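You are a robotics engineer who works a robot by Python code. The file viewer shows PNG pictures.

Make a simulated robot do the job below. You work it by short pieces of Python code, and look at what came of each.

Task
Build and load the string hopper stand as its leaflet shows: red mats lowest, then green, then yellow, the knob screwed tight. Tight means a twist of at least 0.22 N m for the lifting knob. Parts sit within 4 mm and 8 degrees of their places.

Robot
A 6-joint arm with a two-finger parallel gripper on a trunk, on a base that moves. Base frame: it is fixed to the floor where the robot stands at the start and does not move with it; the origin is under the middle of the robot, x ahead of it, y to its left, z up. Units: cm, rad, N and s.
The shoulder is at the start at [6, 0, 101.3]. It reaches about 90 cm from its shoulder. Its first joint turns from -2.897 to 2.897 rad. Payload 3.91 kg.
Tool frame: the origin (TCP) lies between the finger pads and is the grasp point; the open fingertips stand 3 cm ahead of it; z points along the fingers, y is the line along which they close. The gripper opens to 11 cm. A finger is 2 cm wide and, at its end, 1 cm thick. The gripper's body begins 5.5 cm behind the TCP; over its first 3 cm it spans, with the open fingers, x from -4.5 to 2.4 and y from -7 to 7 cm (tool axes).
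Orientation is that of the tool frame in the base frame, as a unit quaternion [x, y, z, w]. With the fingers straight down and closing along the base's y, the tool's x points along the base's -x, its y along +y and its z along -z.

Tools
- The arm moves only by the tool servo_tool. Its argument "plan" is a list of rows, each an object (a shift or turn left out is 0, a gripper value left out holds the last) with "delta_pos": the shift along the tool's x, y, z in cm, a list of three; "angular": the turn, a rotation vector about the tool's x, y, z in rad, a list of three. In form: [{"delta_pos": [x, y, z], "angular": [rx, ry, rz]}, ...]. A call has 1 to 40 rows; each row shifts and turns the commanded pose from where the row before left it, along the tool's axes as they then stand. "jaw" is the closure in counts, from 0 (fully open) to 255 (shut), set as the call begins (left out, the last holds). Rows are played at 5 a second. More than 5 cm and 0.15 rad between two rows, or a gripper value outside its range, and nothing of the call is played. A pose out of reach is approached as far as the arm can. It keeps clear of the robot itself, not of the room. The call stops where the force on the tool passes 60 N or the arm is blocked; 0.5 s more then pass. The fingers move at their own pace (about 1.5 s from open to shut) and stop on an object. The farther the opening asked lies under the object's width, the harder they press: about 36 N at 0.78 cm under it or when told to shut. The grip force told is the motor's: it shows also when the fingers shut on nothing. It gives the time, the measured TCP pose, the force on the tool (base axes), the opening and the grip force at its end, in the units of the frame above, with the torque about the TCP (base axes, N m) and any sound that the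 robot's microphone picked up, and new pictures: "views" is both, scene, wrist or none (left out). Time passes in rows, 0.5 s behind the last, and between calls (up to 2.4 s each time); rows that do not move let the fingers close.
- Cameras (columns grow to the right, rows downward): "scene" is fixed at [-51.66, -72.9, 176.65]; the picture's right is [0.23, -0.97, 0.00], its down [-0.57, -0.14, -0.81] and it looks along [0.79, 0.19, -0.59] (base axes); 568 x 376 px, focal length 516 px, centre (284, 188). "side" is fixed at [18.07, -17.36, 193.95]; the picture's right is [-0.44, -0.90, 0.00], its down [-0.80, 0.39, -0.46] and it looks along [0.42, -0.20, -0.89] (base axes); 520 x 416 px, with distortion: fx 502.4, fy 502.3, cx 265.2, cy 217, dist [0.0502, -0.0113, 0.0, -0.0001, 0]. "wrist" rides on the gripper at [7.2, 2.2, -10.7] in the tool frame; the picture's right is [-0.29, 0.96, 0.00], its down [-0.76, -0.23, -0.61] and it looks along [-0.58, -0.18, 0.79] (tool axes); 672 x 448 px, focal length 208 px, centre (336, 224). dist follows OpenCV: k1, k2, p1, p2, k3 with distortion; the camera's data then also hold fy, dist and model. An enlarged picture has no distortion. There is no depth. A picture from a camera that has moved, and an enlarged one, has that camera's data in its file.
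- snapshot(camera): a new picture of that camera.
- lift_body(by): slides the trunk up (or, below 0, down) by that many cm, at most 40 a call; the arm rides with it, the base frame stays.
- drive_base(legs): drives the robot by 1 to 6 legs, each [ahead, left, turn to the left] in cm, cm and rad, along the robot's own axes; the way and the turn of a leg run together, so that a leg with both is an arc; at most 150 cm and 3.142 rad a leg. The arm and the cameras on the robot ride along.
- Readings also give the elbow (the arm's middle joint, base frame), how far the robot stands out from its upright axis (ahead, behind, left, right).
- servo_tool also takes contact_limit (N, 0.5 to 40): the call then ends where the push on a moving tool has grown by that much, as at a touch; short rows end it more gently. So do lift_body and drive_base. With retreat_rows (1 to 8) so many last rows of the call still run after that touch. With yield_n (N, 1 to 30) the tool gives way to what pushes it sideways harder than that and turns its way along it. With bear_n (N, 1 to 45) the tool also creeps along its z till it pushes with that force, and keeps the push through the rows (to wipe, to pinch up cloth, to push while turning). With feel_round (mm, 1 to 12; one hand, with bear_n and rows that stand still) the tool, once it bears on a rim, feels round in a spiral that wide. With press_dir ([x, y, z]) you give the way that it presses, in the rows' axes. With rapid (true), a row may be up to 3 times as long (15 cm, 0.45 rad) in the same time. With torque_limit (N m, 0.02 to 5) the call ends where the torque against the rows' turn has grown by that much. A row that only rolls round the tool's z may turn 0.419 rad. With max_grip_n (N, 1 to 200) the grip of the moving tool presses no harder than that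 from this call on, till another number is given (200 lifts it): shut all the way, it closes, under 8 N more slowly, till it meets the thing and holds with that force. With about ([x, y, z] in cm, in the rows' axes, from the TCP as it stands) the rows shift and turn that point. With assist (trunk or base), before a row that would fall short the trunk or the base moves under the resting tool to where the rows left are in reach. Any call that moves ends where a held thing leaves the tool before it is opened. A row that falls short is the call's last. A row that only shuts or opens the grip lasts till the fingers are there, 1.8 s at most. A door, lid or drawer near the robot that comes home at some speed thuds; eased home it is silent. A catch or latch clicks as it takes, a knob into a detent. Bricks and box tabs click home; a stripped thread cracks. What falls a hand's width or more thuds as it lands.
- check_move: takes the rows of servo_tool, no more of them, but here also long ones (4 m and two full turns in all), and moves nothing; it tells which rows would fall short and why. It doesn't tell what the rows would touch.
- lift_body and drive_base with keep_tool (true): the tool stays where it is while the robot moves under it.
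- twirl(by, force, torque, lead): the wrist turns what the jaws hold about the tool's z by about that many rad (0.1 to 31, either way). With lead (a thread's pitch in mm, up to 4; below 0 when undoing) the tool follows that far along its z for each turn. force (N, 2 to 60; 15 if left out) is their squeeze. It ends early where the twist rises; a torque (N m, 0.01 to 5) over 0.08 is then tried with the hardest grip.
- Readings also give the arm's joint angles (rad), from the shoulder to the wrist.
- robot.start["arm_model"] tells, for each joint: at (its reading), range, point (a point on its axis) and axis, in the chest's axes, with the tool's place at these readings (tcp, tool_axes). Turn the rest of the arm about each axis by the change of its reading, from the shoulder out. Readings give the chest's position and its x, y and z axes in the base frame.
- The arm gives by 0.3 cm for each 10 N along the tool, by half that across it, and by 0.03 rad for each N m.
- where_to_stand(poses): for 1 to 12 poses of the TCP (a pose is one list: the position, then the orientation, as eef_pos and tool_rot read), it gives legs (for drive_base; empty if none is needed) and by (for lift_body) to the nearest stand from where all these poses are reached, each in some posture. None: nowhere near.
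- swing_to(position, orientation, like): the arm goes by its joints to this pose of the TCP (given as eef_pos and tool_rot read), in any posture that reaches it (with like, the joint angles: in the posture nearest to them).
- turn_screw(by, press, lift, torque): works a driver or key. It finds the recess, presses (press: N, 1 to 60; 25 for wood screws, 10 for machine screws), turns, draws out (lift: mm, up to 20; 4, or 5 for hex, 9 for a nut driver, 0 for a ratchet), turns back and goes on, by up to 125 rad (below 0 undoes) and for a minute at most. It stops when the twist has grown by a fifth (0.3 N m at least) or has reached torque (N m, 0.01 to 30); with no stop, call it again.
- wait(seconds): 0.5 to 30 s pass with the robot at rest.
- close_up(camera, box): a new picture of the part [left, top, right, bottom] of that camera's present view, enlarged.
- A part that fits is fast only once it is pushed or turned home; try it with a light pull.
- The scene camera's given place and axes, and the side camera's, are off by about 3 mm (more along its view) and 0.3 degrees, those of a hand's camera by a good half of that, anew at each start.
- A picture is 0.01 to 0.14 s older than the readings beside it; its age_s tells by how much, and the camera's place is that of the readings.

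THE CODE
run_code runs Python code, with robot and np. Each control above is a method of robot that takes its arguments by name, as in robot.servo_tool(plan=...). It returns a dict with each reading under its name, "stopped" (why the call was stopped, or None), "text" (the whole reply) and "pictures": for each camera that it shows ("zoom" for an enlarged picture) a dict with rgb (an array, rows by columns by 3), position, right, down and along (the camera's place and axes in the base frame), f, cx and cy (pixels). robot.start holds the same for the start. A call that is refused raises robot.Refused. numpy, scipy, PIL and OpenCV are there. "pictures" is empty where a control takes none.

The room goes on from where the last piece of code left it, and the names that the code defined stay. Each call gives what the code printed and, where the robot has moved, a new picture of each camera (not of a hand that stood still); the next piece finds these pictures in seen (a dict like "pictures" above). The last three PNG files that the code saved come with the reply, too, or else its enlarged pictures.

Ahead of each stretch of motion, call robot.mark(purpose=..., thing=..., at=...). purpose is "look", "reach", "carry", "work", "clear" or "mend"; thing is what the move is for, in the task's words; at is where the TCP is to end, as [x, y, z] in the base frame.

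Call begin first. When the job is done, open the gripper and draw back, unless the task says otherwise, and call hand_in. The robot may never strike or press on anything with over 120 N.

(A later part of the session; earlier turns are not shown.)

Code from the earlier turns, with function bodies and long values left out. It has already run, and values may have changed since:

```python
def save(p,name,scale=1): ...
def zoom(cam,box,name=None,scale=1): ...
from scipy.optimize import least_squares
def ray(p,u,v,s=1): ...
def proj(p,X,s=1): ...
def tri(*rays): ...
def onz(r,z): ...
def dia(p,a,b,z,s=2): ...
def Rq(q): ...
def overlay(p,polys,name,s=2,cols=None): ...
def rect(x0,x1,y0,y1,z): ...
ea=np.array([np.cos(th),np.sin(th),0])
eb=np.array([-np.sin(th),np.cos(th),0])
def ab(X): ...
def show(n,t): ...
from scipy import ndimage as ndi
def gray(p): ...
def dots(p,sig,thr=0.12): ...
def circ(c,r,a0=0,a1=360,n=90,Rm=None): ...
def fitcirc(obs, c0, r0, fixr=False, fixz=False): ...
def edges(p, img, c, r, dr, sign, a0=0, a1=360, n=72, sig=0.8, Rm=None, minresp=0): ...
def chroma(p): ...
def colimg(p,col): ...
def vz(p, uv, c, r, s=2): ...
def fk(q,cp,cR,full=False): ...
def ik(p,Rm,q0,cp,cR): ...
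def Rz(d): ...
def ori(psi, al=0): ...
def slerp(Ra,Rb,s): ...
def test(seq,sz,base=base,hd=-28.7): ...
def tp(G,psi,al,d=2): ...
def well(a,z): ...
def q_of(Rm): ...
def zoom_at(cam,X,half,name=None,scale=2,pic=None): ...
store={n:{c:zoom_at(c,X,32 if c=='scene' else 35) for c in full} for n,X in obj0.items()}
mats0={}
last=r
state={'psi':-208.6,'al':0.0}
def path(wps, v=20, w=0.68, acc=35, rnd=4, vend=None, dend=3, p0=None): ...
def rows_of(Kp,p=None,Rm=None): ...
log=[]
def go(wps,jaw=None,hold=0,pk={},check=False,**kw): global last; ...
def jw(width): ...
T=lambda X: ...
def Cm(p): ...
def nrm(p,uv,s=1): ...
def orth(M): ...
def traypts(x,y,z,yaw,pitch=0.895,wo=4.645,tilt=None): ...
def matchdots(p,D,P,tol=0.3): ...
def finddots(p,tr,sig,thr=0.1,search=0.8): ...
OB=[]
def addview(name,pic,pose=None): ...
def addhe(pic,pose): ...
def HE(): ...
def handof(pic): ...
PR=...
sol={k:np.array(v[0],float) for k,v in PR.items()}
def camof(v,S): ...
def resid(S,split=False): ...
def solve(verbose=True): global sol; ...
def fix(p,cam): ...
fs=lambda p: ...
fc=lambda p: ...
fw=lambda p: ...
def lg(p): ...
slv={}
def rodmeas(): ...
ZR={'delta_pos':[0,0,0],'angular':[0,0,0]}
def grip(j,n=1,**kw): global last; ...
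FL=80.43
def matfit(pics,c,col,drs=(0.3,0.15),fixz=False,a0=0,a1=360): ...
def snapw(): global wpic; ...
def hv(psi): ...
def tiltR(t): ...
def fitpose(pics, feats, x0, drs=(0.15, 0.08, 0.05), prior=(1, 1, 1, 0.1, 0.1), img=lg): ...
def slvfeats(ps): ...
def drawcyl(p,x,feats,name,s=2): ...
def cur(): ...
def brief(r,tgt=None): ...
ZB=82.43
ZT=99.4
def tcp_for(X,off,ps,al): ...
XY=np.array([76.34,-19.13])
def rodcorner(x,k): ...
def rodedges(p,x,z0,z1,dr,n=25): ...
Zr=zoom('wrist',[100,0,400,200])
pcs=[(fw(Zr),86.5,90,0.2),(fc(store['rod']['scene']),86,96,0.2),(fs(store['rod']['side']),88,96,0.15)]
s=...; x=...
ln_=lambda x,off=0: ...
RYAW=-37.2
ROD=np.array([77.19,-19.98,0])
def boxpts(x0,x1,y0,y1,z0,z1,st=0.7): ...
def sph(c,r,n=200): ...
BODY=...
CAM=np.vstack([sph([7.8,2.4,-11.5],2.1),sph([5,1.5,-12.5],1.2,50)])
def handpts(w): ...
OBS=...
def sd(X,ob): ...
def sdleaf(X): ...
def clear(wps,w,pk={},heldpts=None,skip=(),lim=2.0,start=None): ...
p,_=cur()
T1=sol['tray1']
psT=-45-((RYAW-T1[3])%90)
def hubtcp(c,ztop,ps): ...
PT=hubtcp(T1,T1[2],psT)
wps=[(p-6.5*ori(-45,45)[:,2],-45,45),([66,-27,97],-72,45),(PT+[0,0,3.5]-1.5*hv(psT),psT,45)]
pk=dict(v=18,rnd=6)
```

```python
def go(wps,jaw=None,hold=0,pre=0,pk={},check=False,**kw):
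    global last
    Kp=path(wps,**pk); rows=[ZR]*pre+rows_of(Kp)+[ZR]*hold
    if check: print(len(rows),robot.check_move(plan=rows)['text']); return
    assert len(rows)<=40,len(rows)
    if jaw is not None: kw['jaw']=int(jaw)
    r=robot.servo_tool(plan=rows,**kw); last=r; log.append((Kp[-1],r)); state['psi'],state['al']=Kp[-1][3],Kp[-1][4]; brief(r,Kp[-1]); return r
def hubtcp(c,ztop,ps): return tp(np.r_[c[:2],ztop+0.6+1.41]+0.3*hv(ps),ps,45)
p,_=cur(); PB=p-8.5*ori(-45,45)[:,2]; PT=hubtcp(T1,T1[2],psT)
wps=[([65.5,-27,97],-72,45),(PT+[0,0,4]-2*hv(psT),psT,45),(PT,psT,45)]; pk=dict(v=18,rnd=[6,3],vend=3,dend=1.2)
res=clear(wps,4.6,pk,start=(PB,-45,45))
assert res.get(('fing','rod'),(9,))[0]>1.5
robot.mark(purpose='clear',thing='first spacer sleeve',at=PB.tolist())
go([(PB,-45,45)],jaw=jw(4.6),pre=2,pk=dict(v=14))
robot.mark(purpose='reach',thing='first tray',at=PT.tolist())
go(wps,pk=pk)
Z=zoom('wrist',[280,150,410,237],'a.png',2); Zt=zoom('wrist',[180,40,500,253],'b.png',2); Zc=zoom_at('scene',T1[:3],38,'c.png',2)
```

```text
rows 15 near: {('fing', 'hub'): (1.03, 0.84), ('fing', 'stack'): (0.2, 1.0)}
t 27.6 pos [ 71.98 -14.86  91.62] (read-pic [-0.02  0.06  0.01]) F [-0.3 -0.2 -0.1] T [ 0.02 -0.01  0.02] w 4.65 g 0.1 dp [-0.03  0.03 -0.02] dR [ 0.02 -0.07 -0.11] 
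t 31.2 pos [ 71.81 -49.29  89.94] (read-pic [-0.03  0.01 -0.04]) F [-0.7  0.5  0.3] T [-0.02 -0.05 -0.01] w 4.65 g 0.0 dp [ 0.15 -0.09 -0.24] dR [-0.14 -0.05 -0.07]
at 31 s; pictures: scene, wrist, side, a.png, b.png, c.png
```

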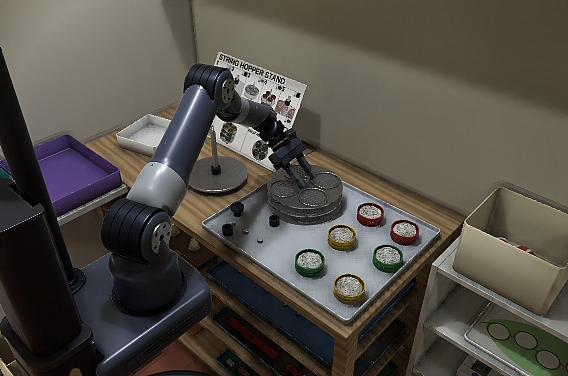

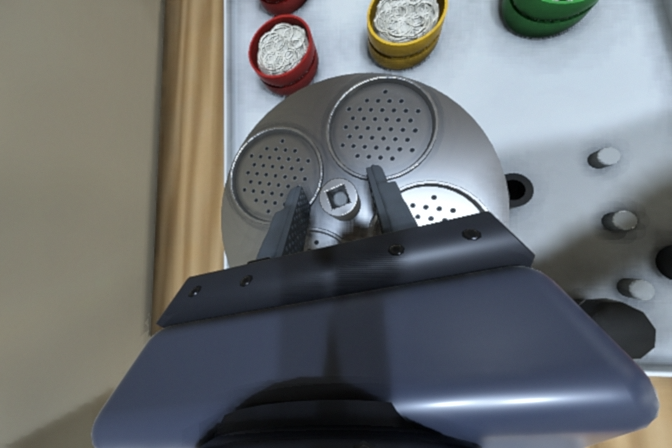

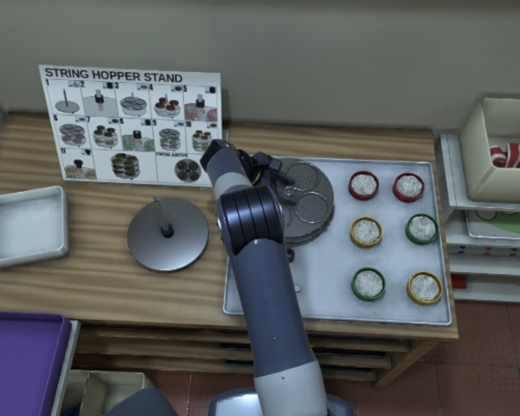

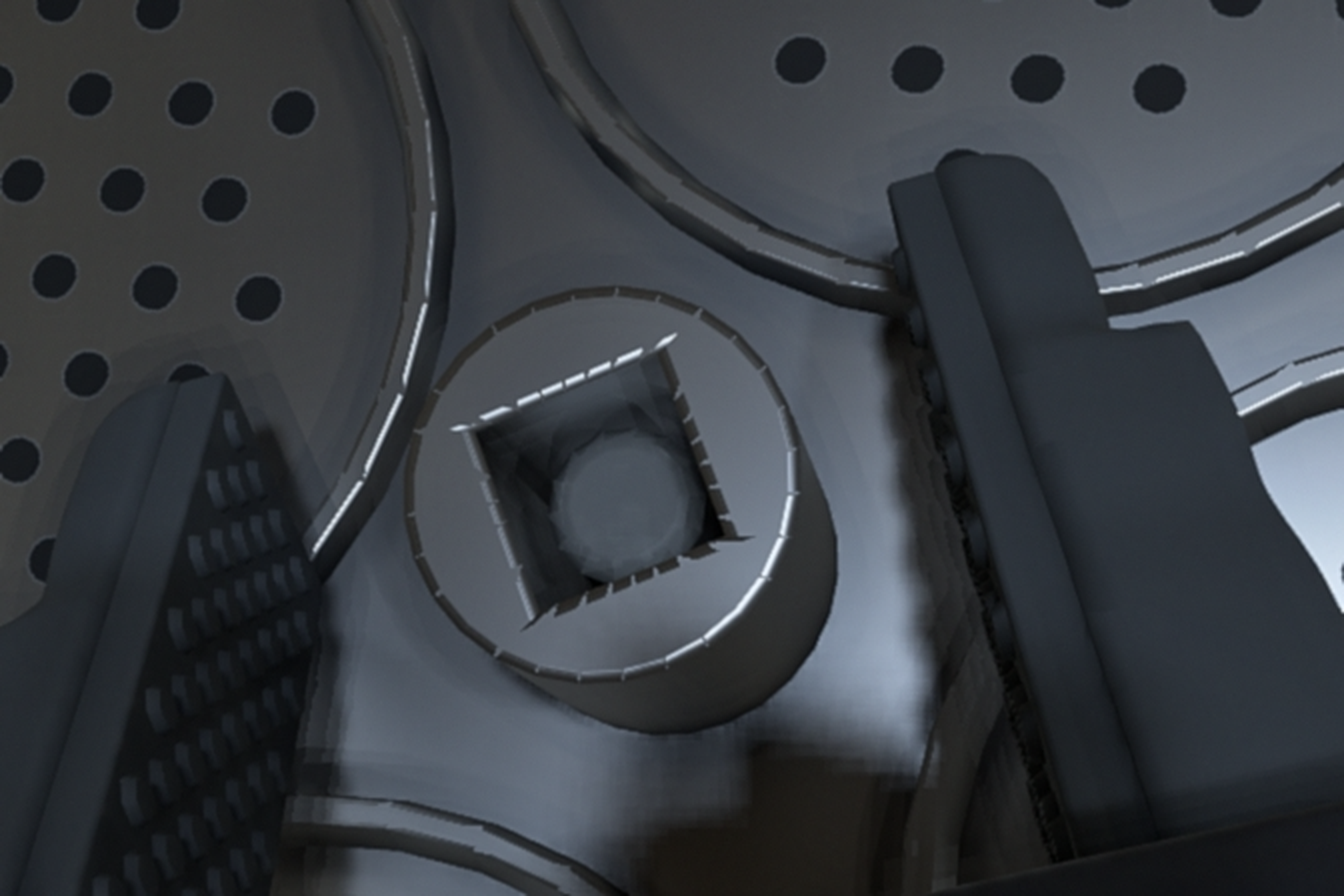

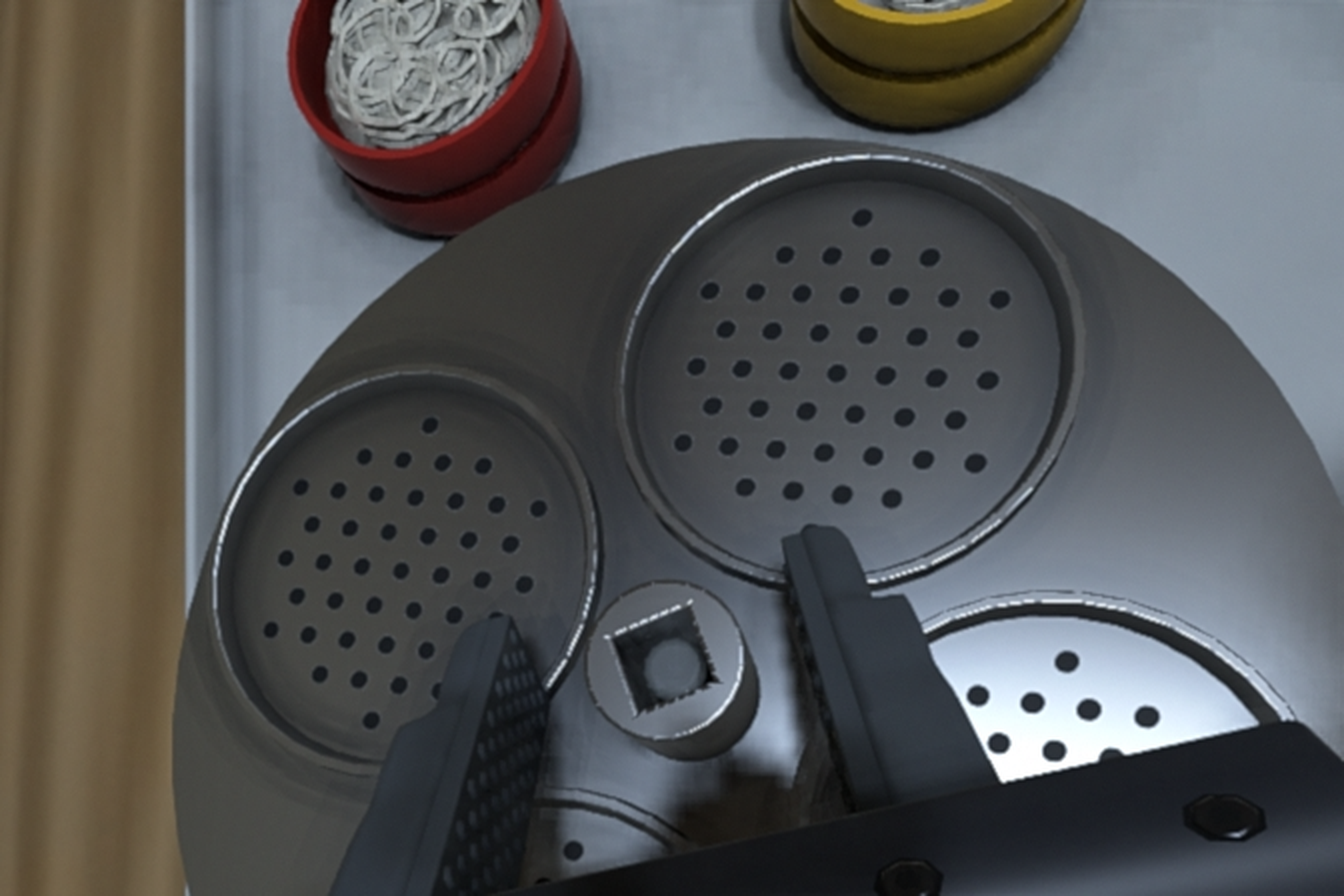

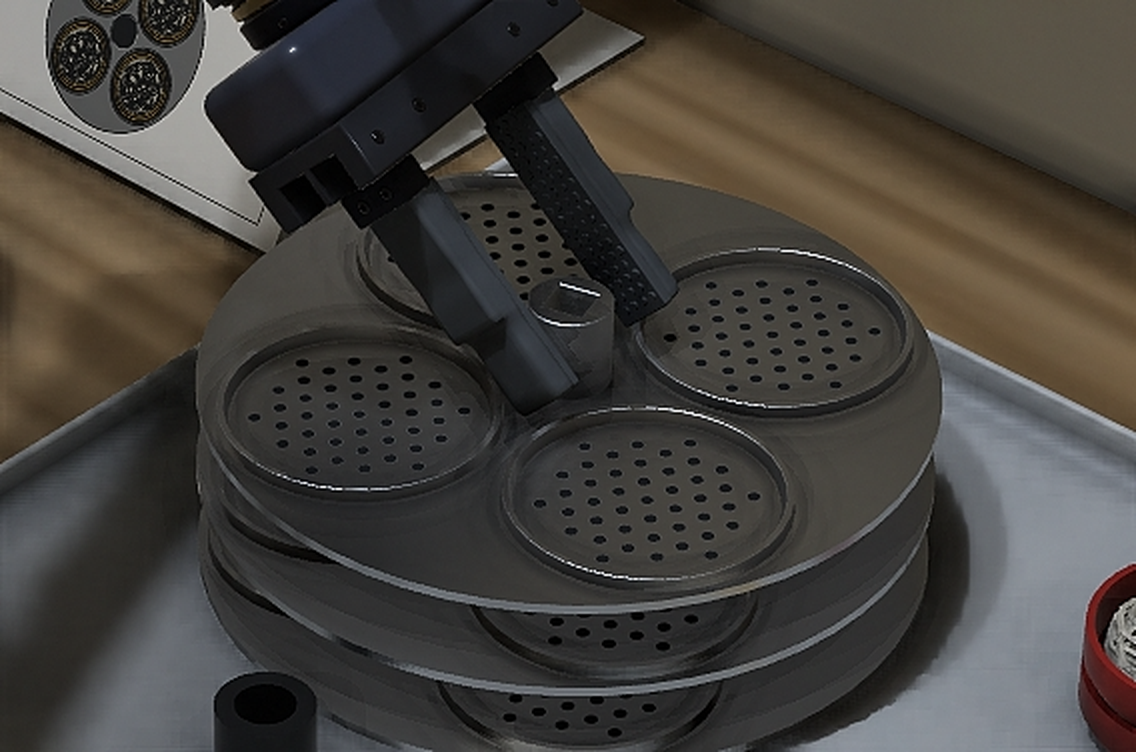

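```python
def fittray(pics,x0,sig=3,tilt=False,search=0.4,thr=0.12):
    x0=np.r_[x0,0,0][:6]; ob=[]
    for p in pics:
        D=dots(p,sig,thr); n=tiltR(x0[4:])[:,2]; o=np.array(p['position']); d=nrm(p,D)@Cm(p).T; X=o+d*(((x0[:3]-o)@n)/(d@n))[:,None]; P=traypts(*x0[:4],*sol['pitch'],x0[4:])
        from scipy.spatial import cKDTree
        kt=cKDTree(X[:,:2]); best=max(((np.exp(-(kt.query(P[:,:2]+[dx,dy])[0]/0.15)**2).sum(),dx,dy) for dx in np.arange(-search,search+.01,.05) for dy in np.arange(-search,search+.01,.05)))
        dd,k=kt.query(P[:,:2]+best[1:]); m=dd<0.27; ob.append((o,d[k[m]],np.nonzero(m)[0],D[k[m]]))
    def f(y):
        t=y[4:] if tilt else [0,0]; P=traypts(*y[:4],*sol['pitch'],t); n=tiltR(t)[:,2]
        return np.concatenate([((o+d*(((y[:3]-o)@n)/(d@n))[:,None])-P[i])[:,:2].ravel() for o,d,i,_ in ob]+[1e-3*y[4:]])
    s=least_squares(f,x0,loss='cauchy',f_scale=0.02); global lastmatch; lastmatch=ob
    return s.x,round(float(np.median(np.abs(s.fun))),4),[len(o[2]) for o in ob]
x,e,n=fittray([fw(Zt)],T1); print(x,e,n,T1)
addview('w3',Zt); PR['n_w3']=(np.zeros(6),[.06]*3+[.001]*3); OB.append(('w3','dots','tray1',lastmatch[0][2],nrm(Zt,lastmatch[0][3])))
p,Rm=handof(Zt); print('hub in tool',Rm.T@(x[:3]+[0,0,2.7]-p),'lowest corner over plate',(p+Rm@[-1,0,3])[2]-x[2])
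Q=[onz(ray(fw(Z),*a,2),x[2]+2.7) for a in [(476,431),(660,351),(724,536),(536,617)]]
for a in range(4):
    d=Q[(a+1)%4]-Q[a];print(np.linalg.norm(d).round(3),(np.degrees(np.arctan2(d[1],d[0]))+45)%90-45)
print(np.mean(Q,0))
wc=x[:3]+Rz(x[3])@np.array([-1,-1,0])*sol['pitch'][1]
overlay(fw(Zt),[circ(wc,3.95),circ(wc+[0,0,.4],3.95),circ(wc+[0,0,.4],4.2),circ(x[:3]+[0,0,2.7],1.3),circ(x[:3],11.15)],'a.png',2.5)
for n_ in ('r1','y1'):
    q=zoom_at('wrist',sol[n_],55,pic=wpic); uv=edges(fw(q),colimg(q,n_[0]),sol[n_],3.8,0.3,-1,minresp=0.3); print(n_,len(uv),matfit([fw(q)],sol[n_],n_[0],fixz=True)[0]-sol[n_]); OB.append(('w3','circ',n_,'rmat',nrm(q,uv)))
solve()
```

```text
[ 71.215 -50.268  86.709 -13.137   0.      0.   ] 0.0026 [97] [ 71.263 -50.248  86.752 -13.138]
hub in tool [0.407 0.222 1.183] lowest corner over plate 0.4210737880747928
1.292 -12.46708632564679
1.285 -14.836508346594485
1.299 -11.842092680146514
1.3 -15.080307837257152
[ 71.212 -50.234  89.409]
r1 72 [-0.031  0.052  0.   ]
y1 42 [-0.008  0.023  0.   ]
scene [-0.0053, 0.2553, 0.3013, -0.0008, 0.0022, -0.0032] +- [0.138 0.091 0.109 0.001 0.001 0.001]
side [0.0079, 0.2314, -0.2196, 0.0018, 0.0024, 0.0005] +- [0.116 0.107 0.105 0.001 0.001 0.001]
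wrist [-0.0835, 0.3029, 0.0976, 0.0002, 0.0003, -0.0007] +- [0.044 0.049 0.077 0.001 0.001 0.001]
rmat [3.7975] +- [0.002]
pitch [0.9, 4.6724] +- [0.001 0.004]
tray1 [71.2704, -50.227, 86.7587, -13.1263] +- [0.032 0.043 0.067 0.073]
zmat [83.6186] +- [0.069]
fing [0.9699, 3.028, 0.0797] +- [0.03  0.037 0.037]
scr [2.3279, -6.3457, 2.5128, 4.5865] +- [0.05  0.064 0.039 0.044]
r1 [67.4894, -70.3511, 83.6166] +- [0.043 0.045 0.069]
r2 [61.8953, -80.4105, 83.6116] +- [0.052 0.046 0.07 ]
y1 [55.69, -63.7668, 83.6144] +- [0.036 0.038 0.068]
g1 [50.3525, -76.6552, 83.6172] +- [0.048 0.042 0.07 ]
g2 [43.88, -57.1832, 83.6242] +- [0.032 0.037 0.067]
y2 [37.3344, -68.3127, 83.6275] +- [0.04  0.042 0.068]
n_w2 [0.0753, 0.0453, 0.0022, 0.0005, -0.001, -0.0002] +- [0.046 0.044 0.045 0.001 0.001 0.001]
n_w1 [-0.0328, 0.0071, -0.0299, 0.0003, 0.0008, 0.0001] +- [0.039 0.041 0.039 0.001 0.001 0.001]
n_w3 [-0.0068, 0.0611, 0.0199, 0.0001, 0.0004, 0.0002] +- [0.041 0.039 0.038 0.001 0.001 0.001]
[(('scene', ('pad', 1, -1, 5.41)), 1.34), (('scene', ('pad', -1, -1, 5.41)), 1.19), ('scene', 0.63), ('wrist', 0.88), ('rmat', 0.82), ('n_w2', 0.76)]
at 31 s; pictures: a.png
```

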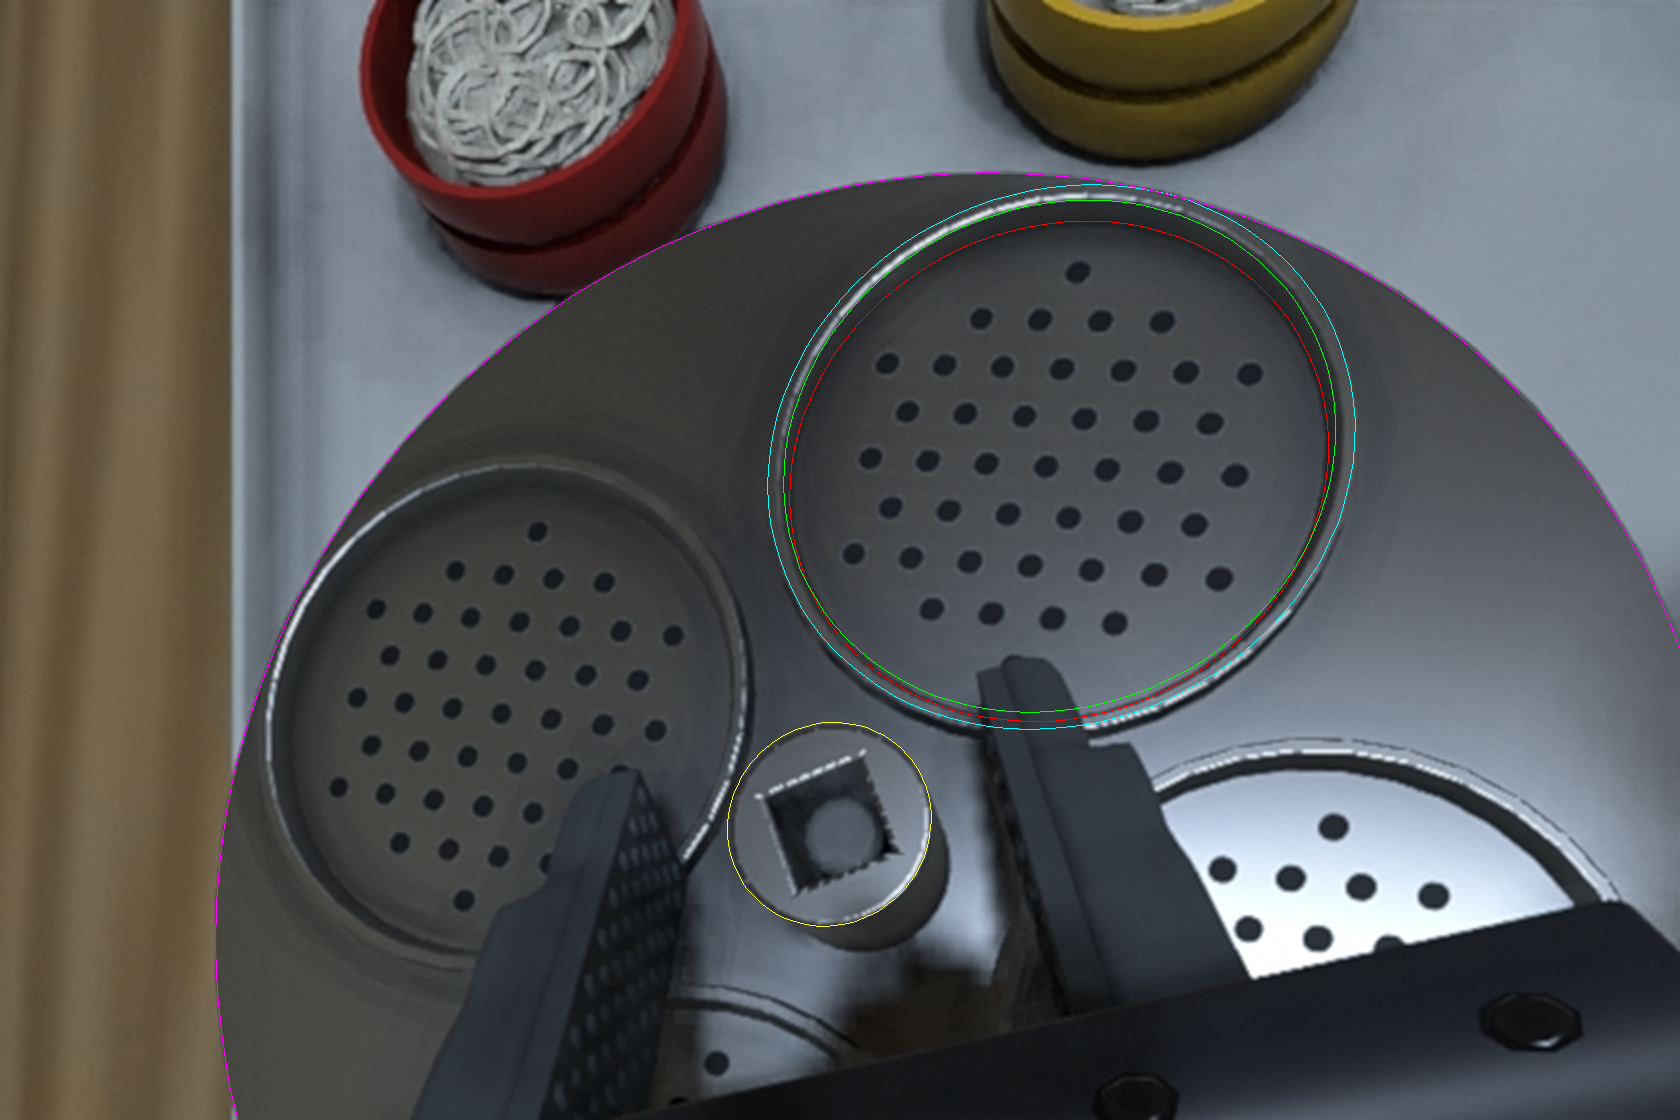

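```python
r=robot.servo_tool(plan=[{'delta_pos':[0,0.14,0],'angular':[0,0,0]},ZR,ZR,ZR],jaw=jw(2.05),max_grip_n=20); last=r; brief(r,log[-1][0])
Zt=zoom('wrist',[180,40,500,253],'b.png',1.5)
x,e,n=fittray([fw(Zt)],sol['tray1'],tilt=True); print(x,e,n)
def heldtray(x,Zt):
    p,Rm=handof(Zt); Rt=tiltR(x[4:])@Rz(x[3]); return Rm.T@(x[:3]-p),Rm.T@Rt
ht=heldtray(x,Zt); print(ht[0],ht[0]+2.7*ht[1][:,2])
```

```text
t 32.2 pos [ 71.58 -49.22  89.98] (read-pic [-0.15 -0.12 -0.01]) F [-0.8  0.3  0.1] T [0.02 0.01 0.01] w 2.54 g 12.7 dp [-0.08 -0.01 -0.2 ] dR [-0.07 -0.12 -0.03] 
    mean force: [0.11, 0.0, -0.18]
[ 71.281 -50.15   86.742 -13.162  -0.002   0.001] 0.0028 [102]
[-1.549 -0.001  3.036] [ 0.356 -0.01   1.123]
at 32 s; pictures: scene, wrist, side, b.png
```

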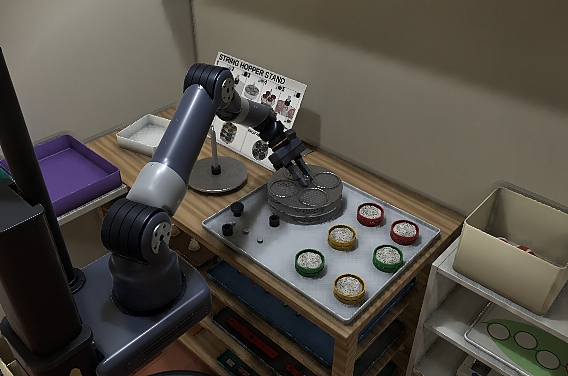

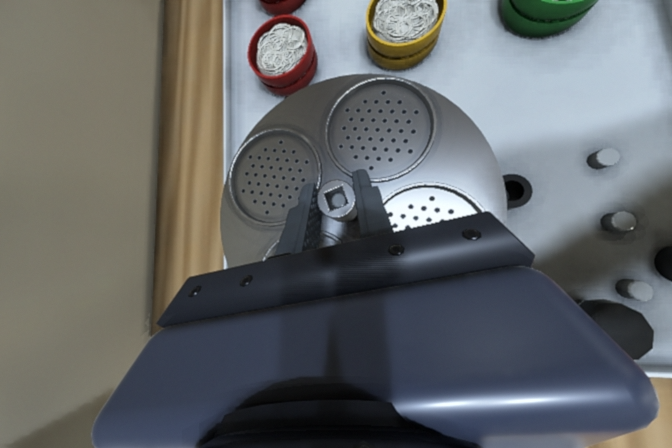

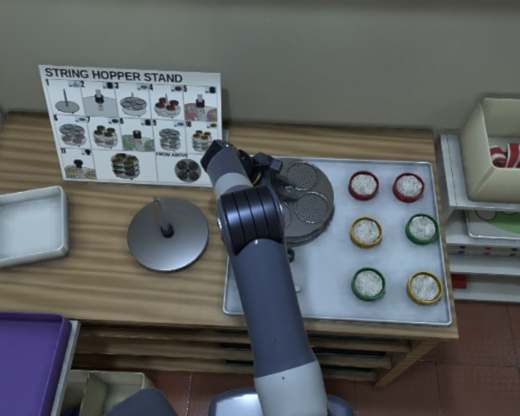

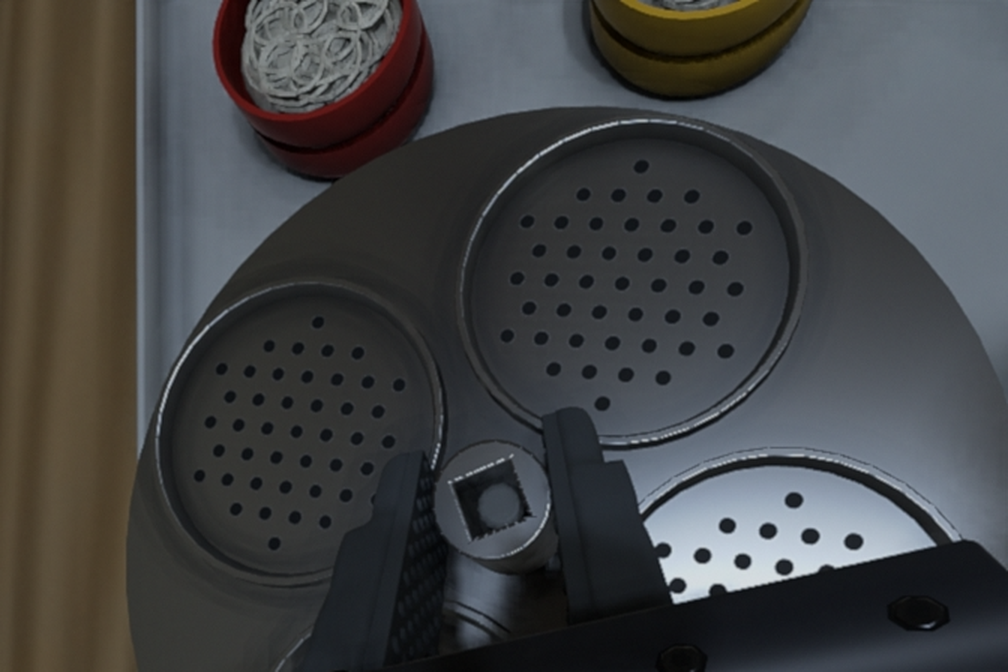

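```python
def trayplace(ht,zplate,yaw=None):
    # hand pose (al=45) that puts the held tray on the rod's axis with its square matching
    yaw=RYAW if yaw is None else yaw
    Rt=ori(0,45)@ht[1]; y0=np.degrees(np.arctan2(Rt[1,0],Rt[0,0])); ps=(yaw-y0+45+45)%90-45-45
    return np.r_[ROD[:2],zplate]-ori(ps,45)@ht[0],ps
P1,ps1=trayplace(ht,ZT+1.3); print(P1,ps1)
p,_=cur()
robot.mark(purpose='carry',thing='first tray',at=P1.tolist())
go([(p+[0,0,5],psT,45)],pk=dict(v=6,acc=10),hold=2)
Zt=zoom('wrist',[180,40,500,253],'b.png',1.5); p,Rm=handof(Zt)
x,e,n=fittray([fw(Zt)],np.r_[p+Rm@ht[0],-13.1],tilt=True); print(x,e,n); ht=heldtray(x,Zt); print(ht[0],ht[0]+2.7*ht[1][:,2])
Zc=zoom_at('scene',T1[:3],38,'c.png',2)
```

```text
[ 76.446 -19.236 103.942] -45.06896492279088
t 34.1 pos [ 71.59 -49.37  94.94] (read-pic [-0.2   0.05  0.03]) F [-0.1 -0.2 -3. ] T [ 0.04 -0.01 -0.02] w 2.51 g 17.4 dp [ 0.01 -0.14 -0.04] dR [0.05 0.06 0.02] 
    mean force: [-0.37, 0.59, -3.49]
[ 71.344 -50.381  91.679 -13.009   0.      0.003] 0.0022 [101]
[-1.553 -0.043  3.037] [ 0.353 -0.05   1.124]
at 34 s; pictures: scene, wrist, side, b.png, c.png
```

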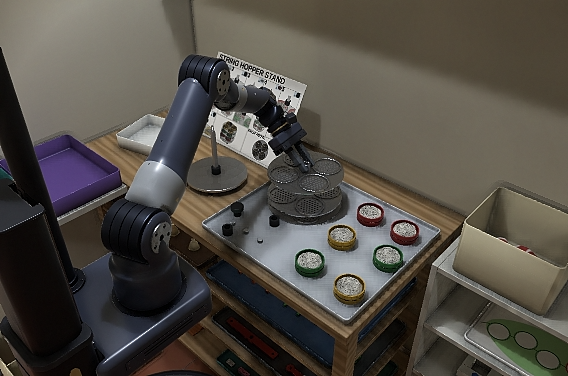

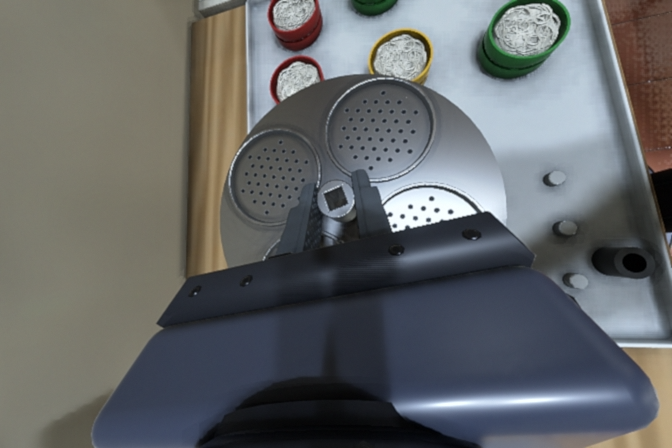

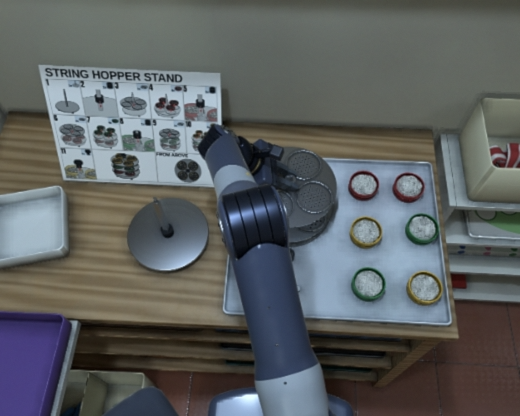

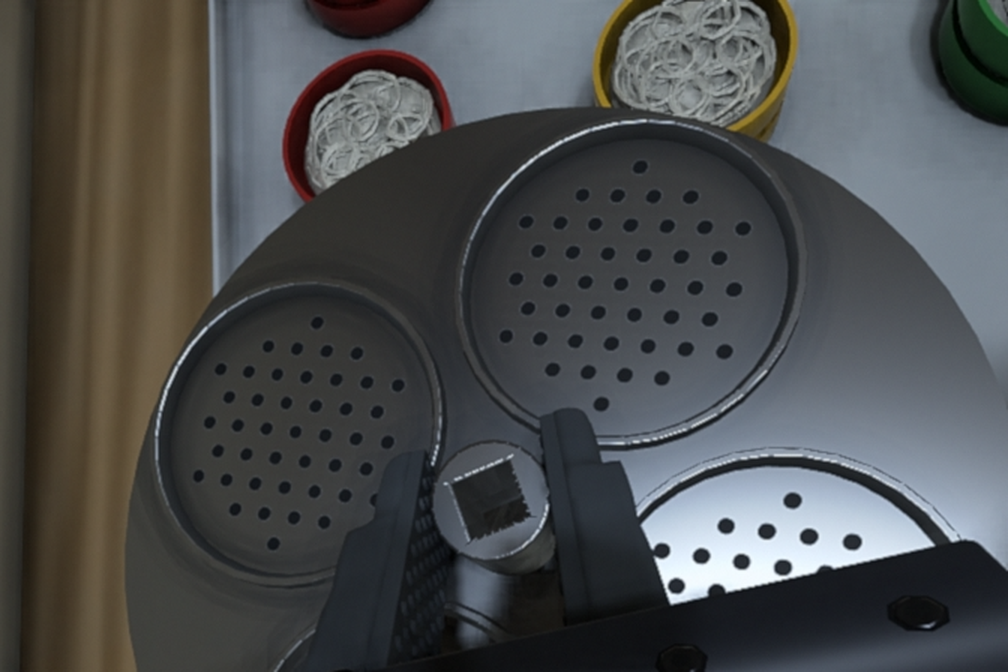

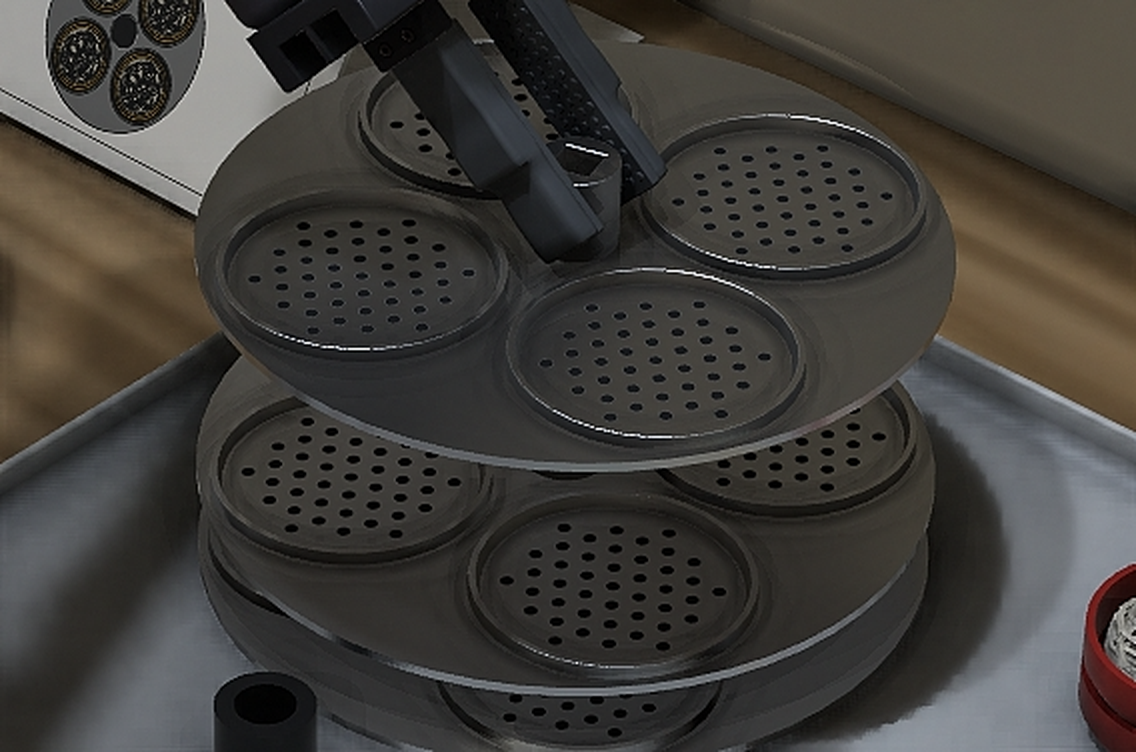

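```python
def traycloud(ht): return ht[0]+np.vstack([circ([0,0,-.3],r_,n=int(10+8*r_)) for r_ in np.arange(1.5,11.2,0.8).tolist()+[11.15]])@ht[1].T
P1,ps1=trayplace(ht,ZT+1.3); p,_=cur()
OBS['stack']=(sol['tray1'][:2],11.15,80,84.15); OBS['hub']=(sol['tray1'][:2],1.3,80,88.3)
wps=[(np.r_[p[:2]+[0.5,6],P1[2]+1.6],-100,45),(P1+[-0.8,-4,1.6],ps1-3,45),(P1,ps1,45)]; pk=dict(v=16,w=0.55,rnd=[7,3],vend=4,dend=1.5,acc=25)
res=clear(wps,2.6,pk,heldpts=traycloud(ht),lim=4)
assert res[('held','rod')][0]>0.8
go(wps,pk=pk)
Zt=zoom('wrist',[180,40,500,253]); p,Rm=handof(Zt)
x,e,n=fittray([fw(Zt)],np.r_[p+Rm@ht[0],RYAW+90],tilt=True); print(x,e,n); ht=heldtray(x,Zt); print(ht[0])
Z2=zoom('wrist',[315,175,375,215],'a.png',2); Zc=zoom_at('scene',ROD+[0,0,98],42,'c.png',2); Zs=zoom_at('side',ROD+[0,0,100],60,'b.png',2)
```

```text
rows 17 near: {('fing', 'hub'): (3.81, 0.0), ('held', 'hub'): (3.09, 0.0), ('held', 'rod'): (1.16, 0.97), ('fing', 'rod'): (1.78, 1.0)}
t 38.0 pos [ 76.43 -19.2  104.08] (read-pic [-0.1  -0.04 -0.08]) F [-0.1  1.4 -3.1] T [0.07 0.04 0.  ] w 2.51 g 17.7 dp [0.01 0.07 0.14] dR [ 0.2   0.26 -0.18] 
[ 77.233 -19.886 100.866  52.641   0.001   0.004] 0.0026 [100]
[-1.55  -0.048  3.04 ]
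at 38 s; pictures: scene, wrist, side, a.png, c.png, b.png
```

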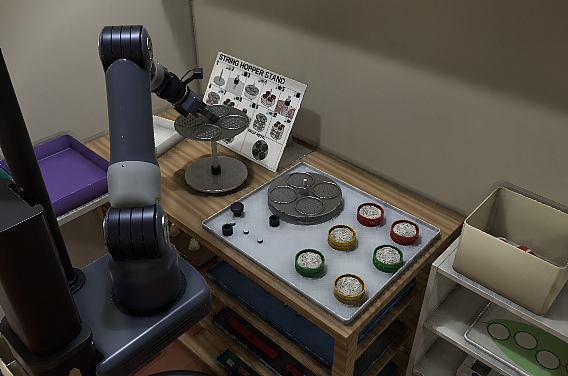

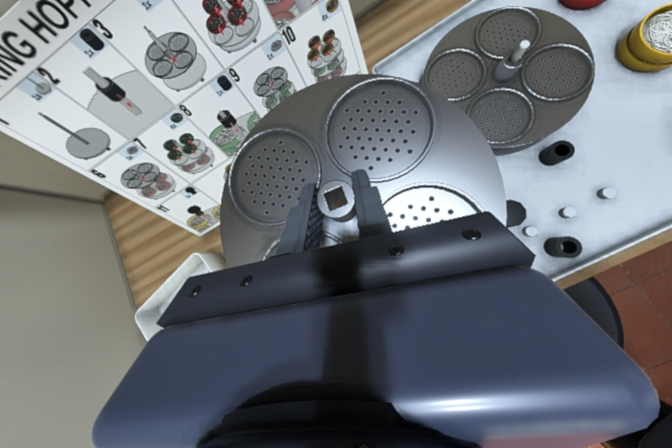

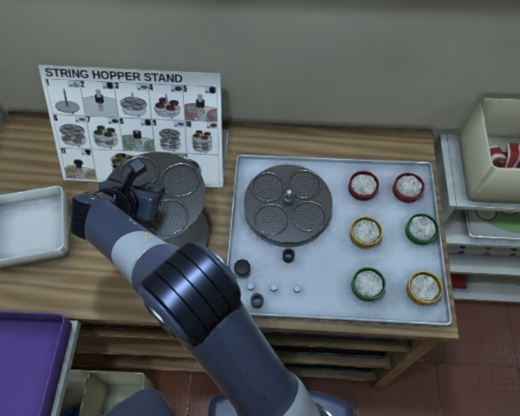

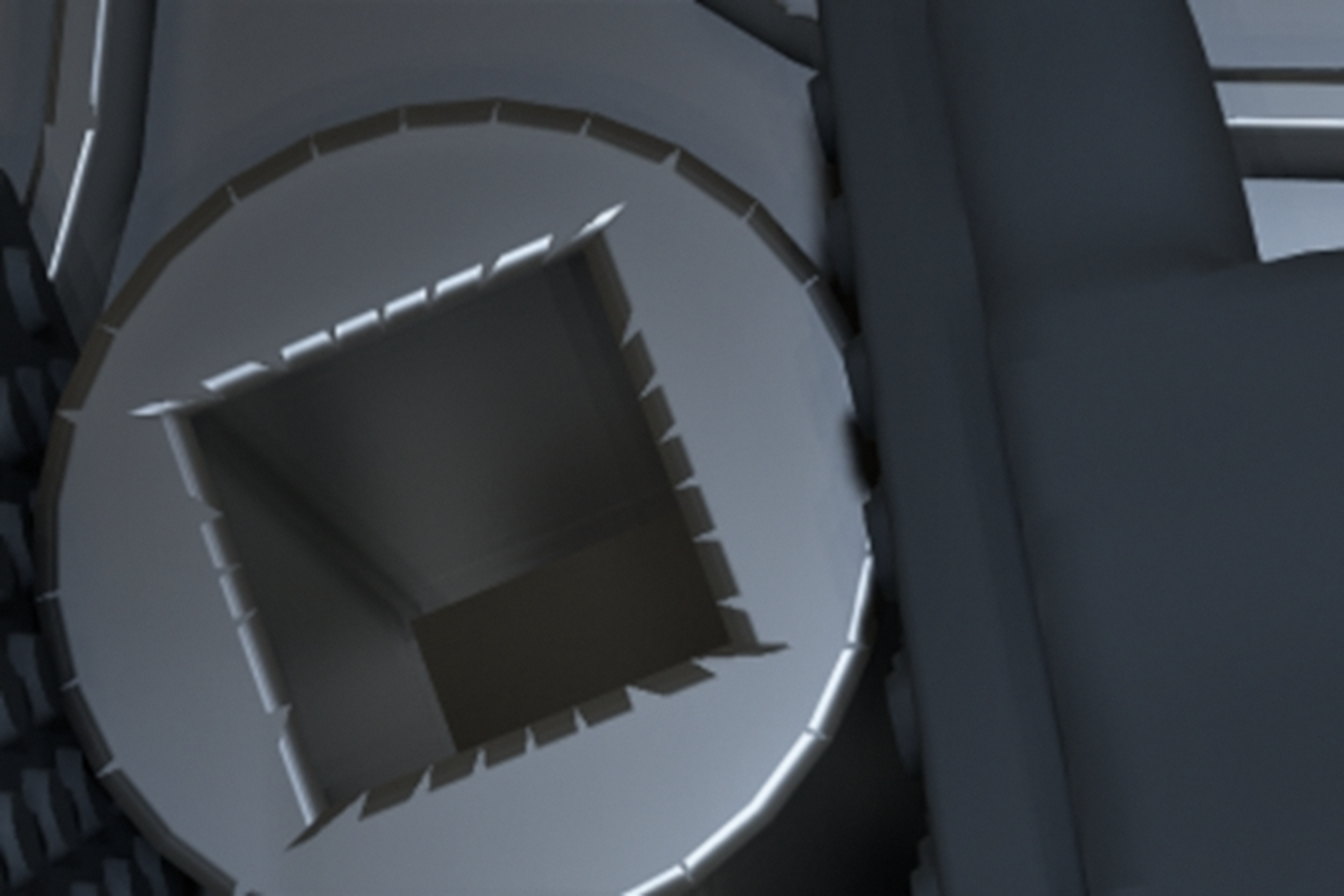

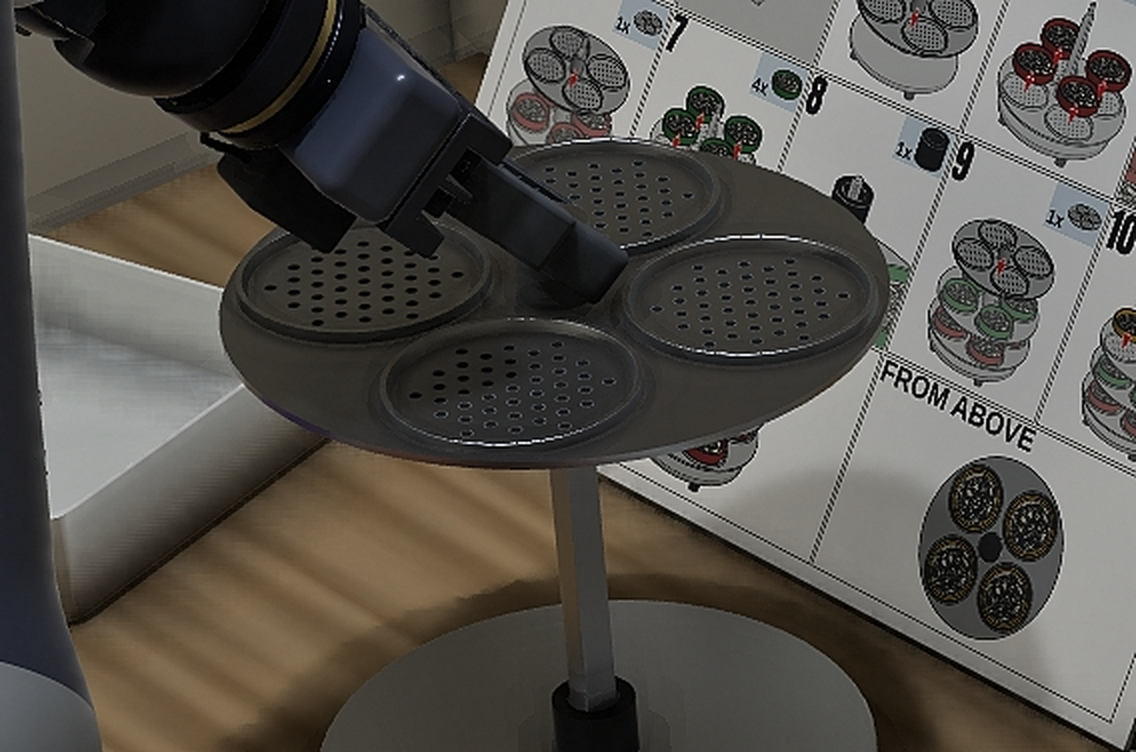

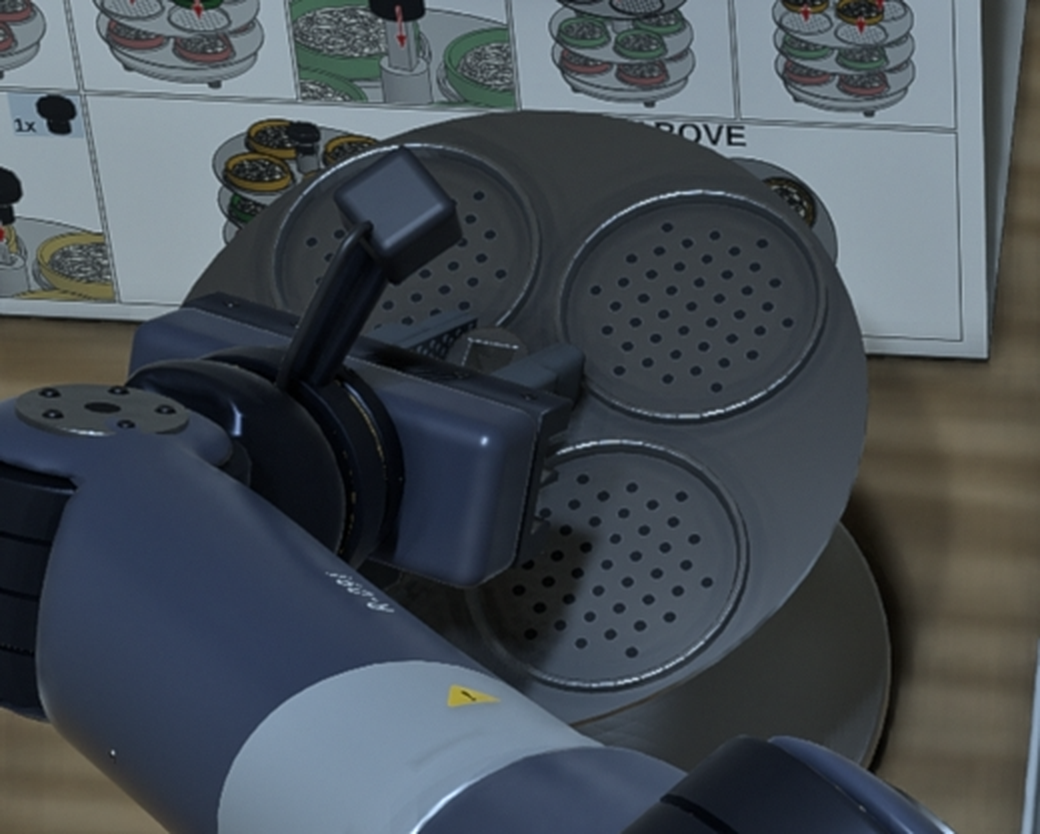

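```python
xf,e,n=fittray([fc(Zc),fs(Zs)],x,sig=2,thr=0.08); print(xf,e,n)
rodmeas()
xr=np.r_[ROD[:2],RYAW,1.2]; print([e_[3] for e_ in rodedges(fc(Zc),xr,86,91,0.2)],[e_[3] for e_ in rodedges(fc(store['rod']['scene']),xr,86,91,0.2)])
# the next tray, seen freely now
Za=zoom('scene',[255,160,355,235]);Zb=zoom('side',[235,155,345,255])
x2,e,n=fittray([fc(Za),fs(Zb)],sol['tray1']-[0,0,3,0],sig=2,thr=0.1); print(x2,e,n); T2=x2[:4]
```

```text
[ 77.23  -19.928 100.862  52.425   0.      0.   ] 0.0149 [157, 112]
rod foot [ 77.122 -19.983  82.451] 82.37708387976073 tip (array([ 77.17 , -20.   ,  99.378]), [0.0, 0.0])
knob (array([ 60.418, -32.424,  83.806]), [0.01, 0.01]) hub (array([ 71.288, -50.213,  89.405]), [0.03, 0.03])
[np.float64(-0.007), np.float64(0.027), np.float64(0.013)] [np.float64(-0.027), np.float64(-0.027), np.float64(0.007)]
[ 71.643 -49.979  83.347 -12.84    0.      0.   ] 0.1266 [49, 51]
at 38 s; pictures: 189_zoom.png, 190_zoom.png
```

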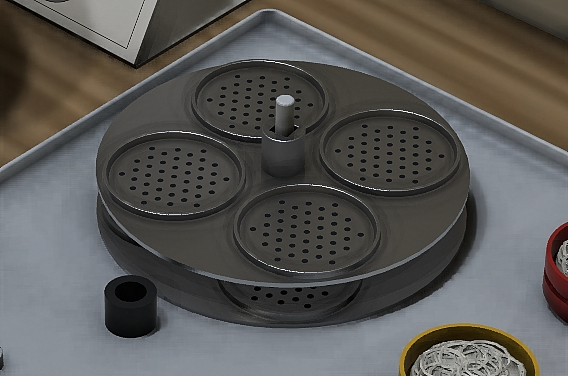

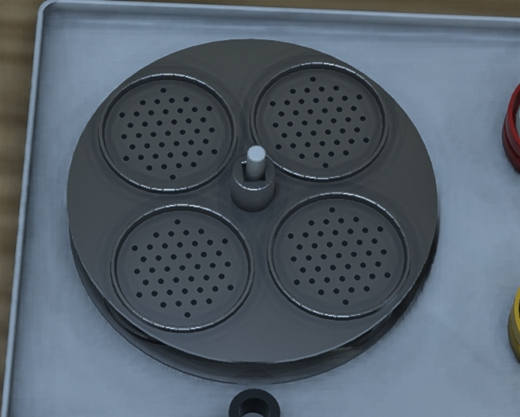

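```python
p,_=cur(); XY=p[:2]+[-0.04,-0.03]; ps1=-44.9
robot.mark(purpose='carry',thing='first tray',at=[*XY,88.2])
go([(np.r_[XY,p[2]-0.6],ps1,45),(np.r_[XY,p[2]-5.2],ps1,45)],pk=dict(v=2.5,rnd=0.3),contact_limit=5,hold=2)
Z2=zoom('wrist',[300,165,390,225],'a.png',1.5)
```

```text
t 40.2 pos [ 76.42 -19.2  100.79] (read-pic [0.16 0.04 0.15]) F [ 0.7  0.  -3.5] T [0.   0.01 0.03] w 2.51 g 17.1 dp [0.03 0.03 1.91] dR [-0.17 -0.18  0.05] STOP: stopped in row 9: the force on the tool changed by as much as was asked; the commanded pose now lies on the row's line, as far along as the tool got
    stopped in row 9: the force on the tool changed by as much as was asked; the commanded pose now lies on the row's line, as far along as the tool got
at 40 s; pictures: scene, wrist, side, a.png
```

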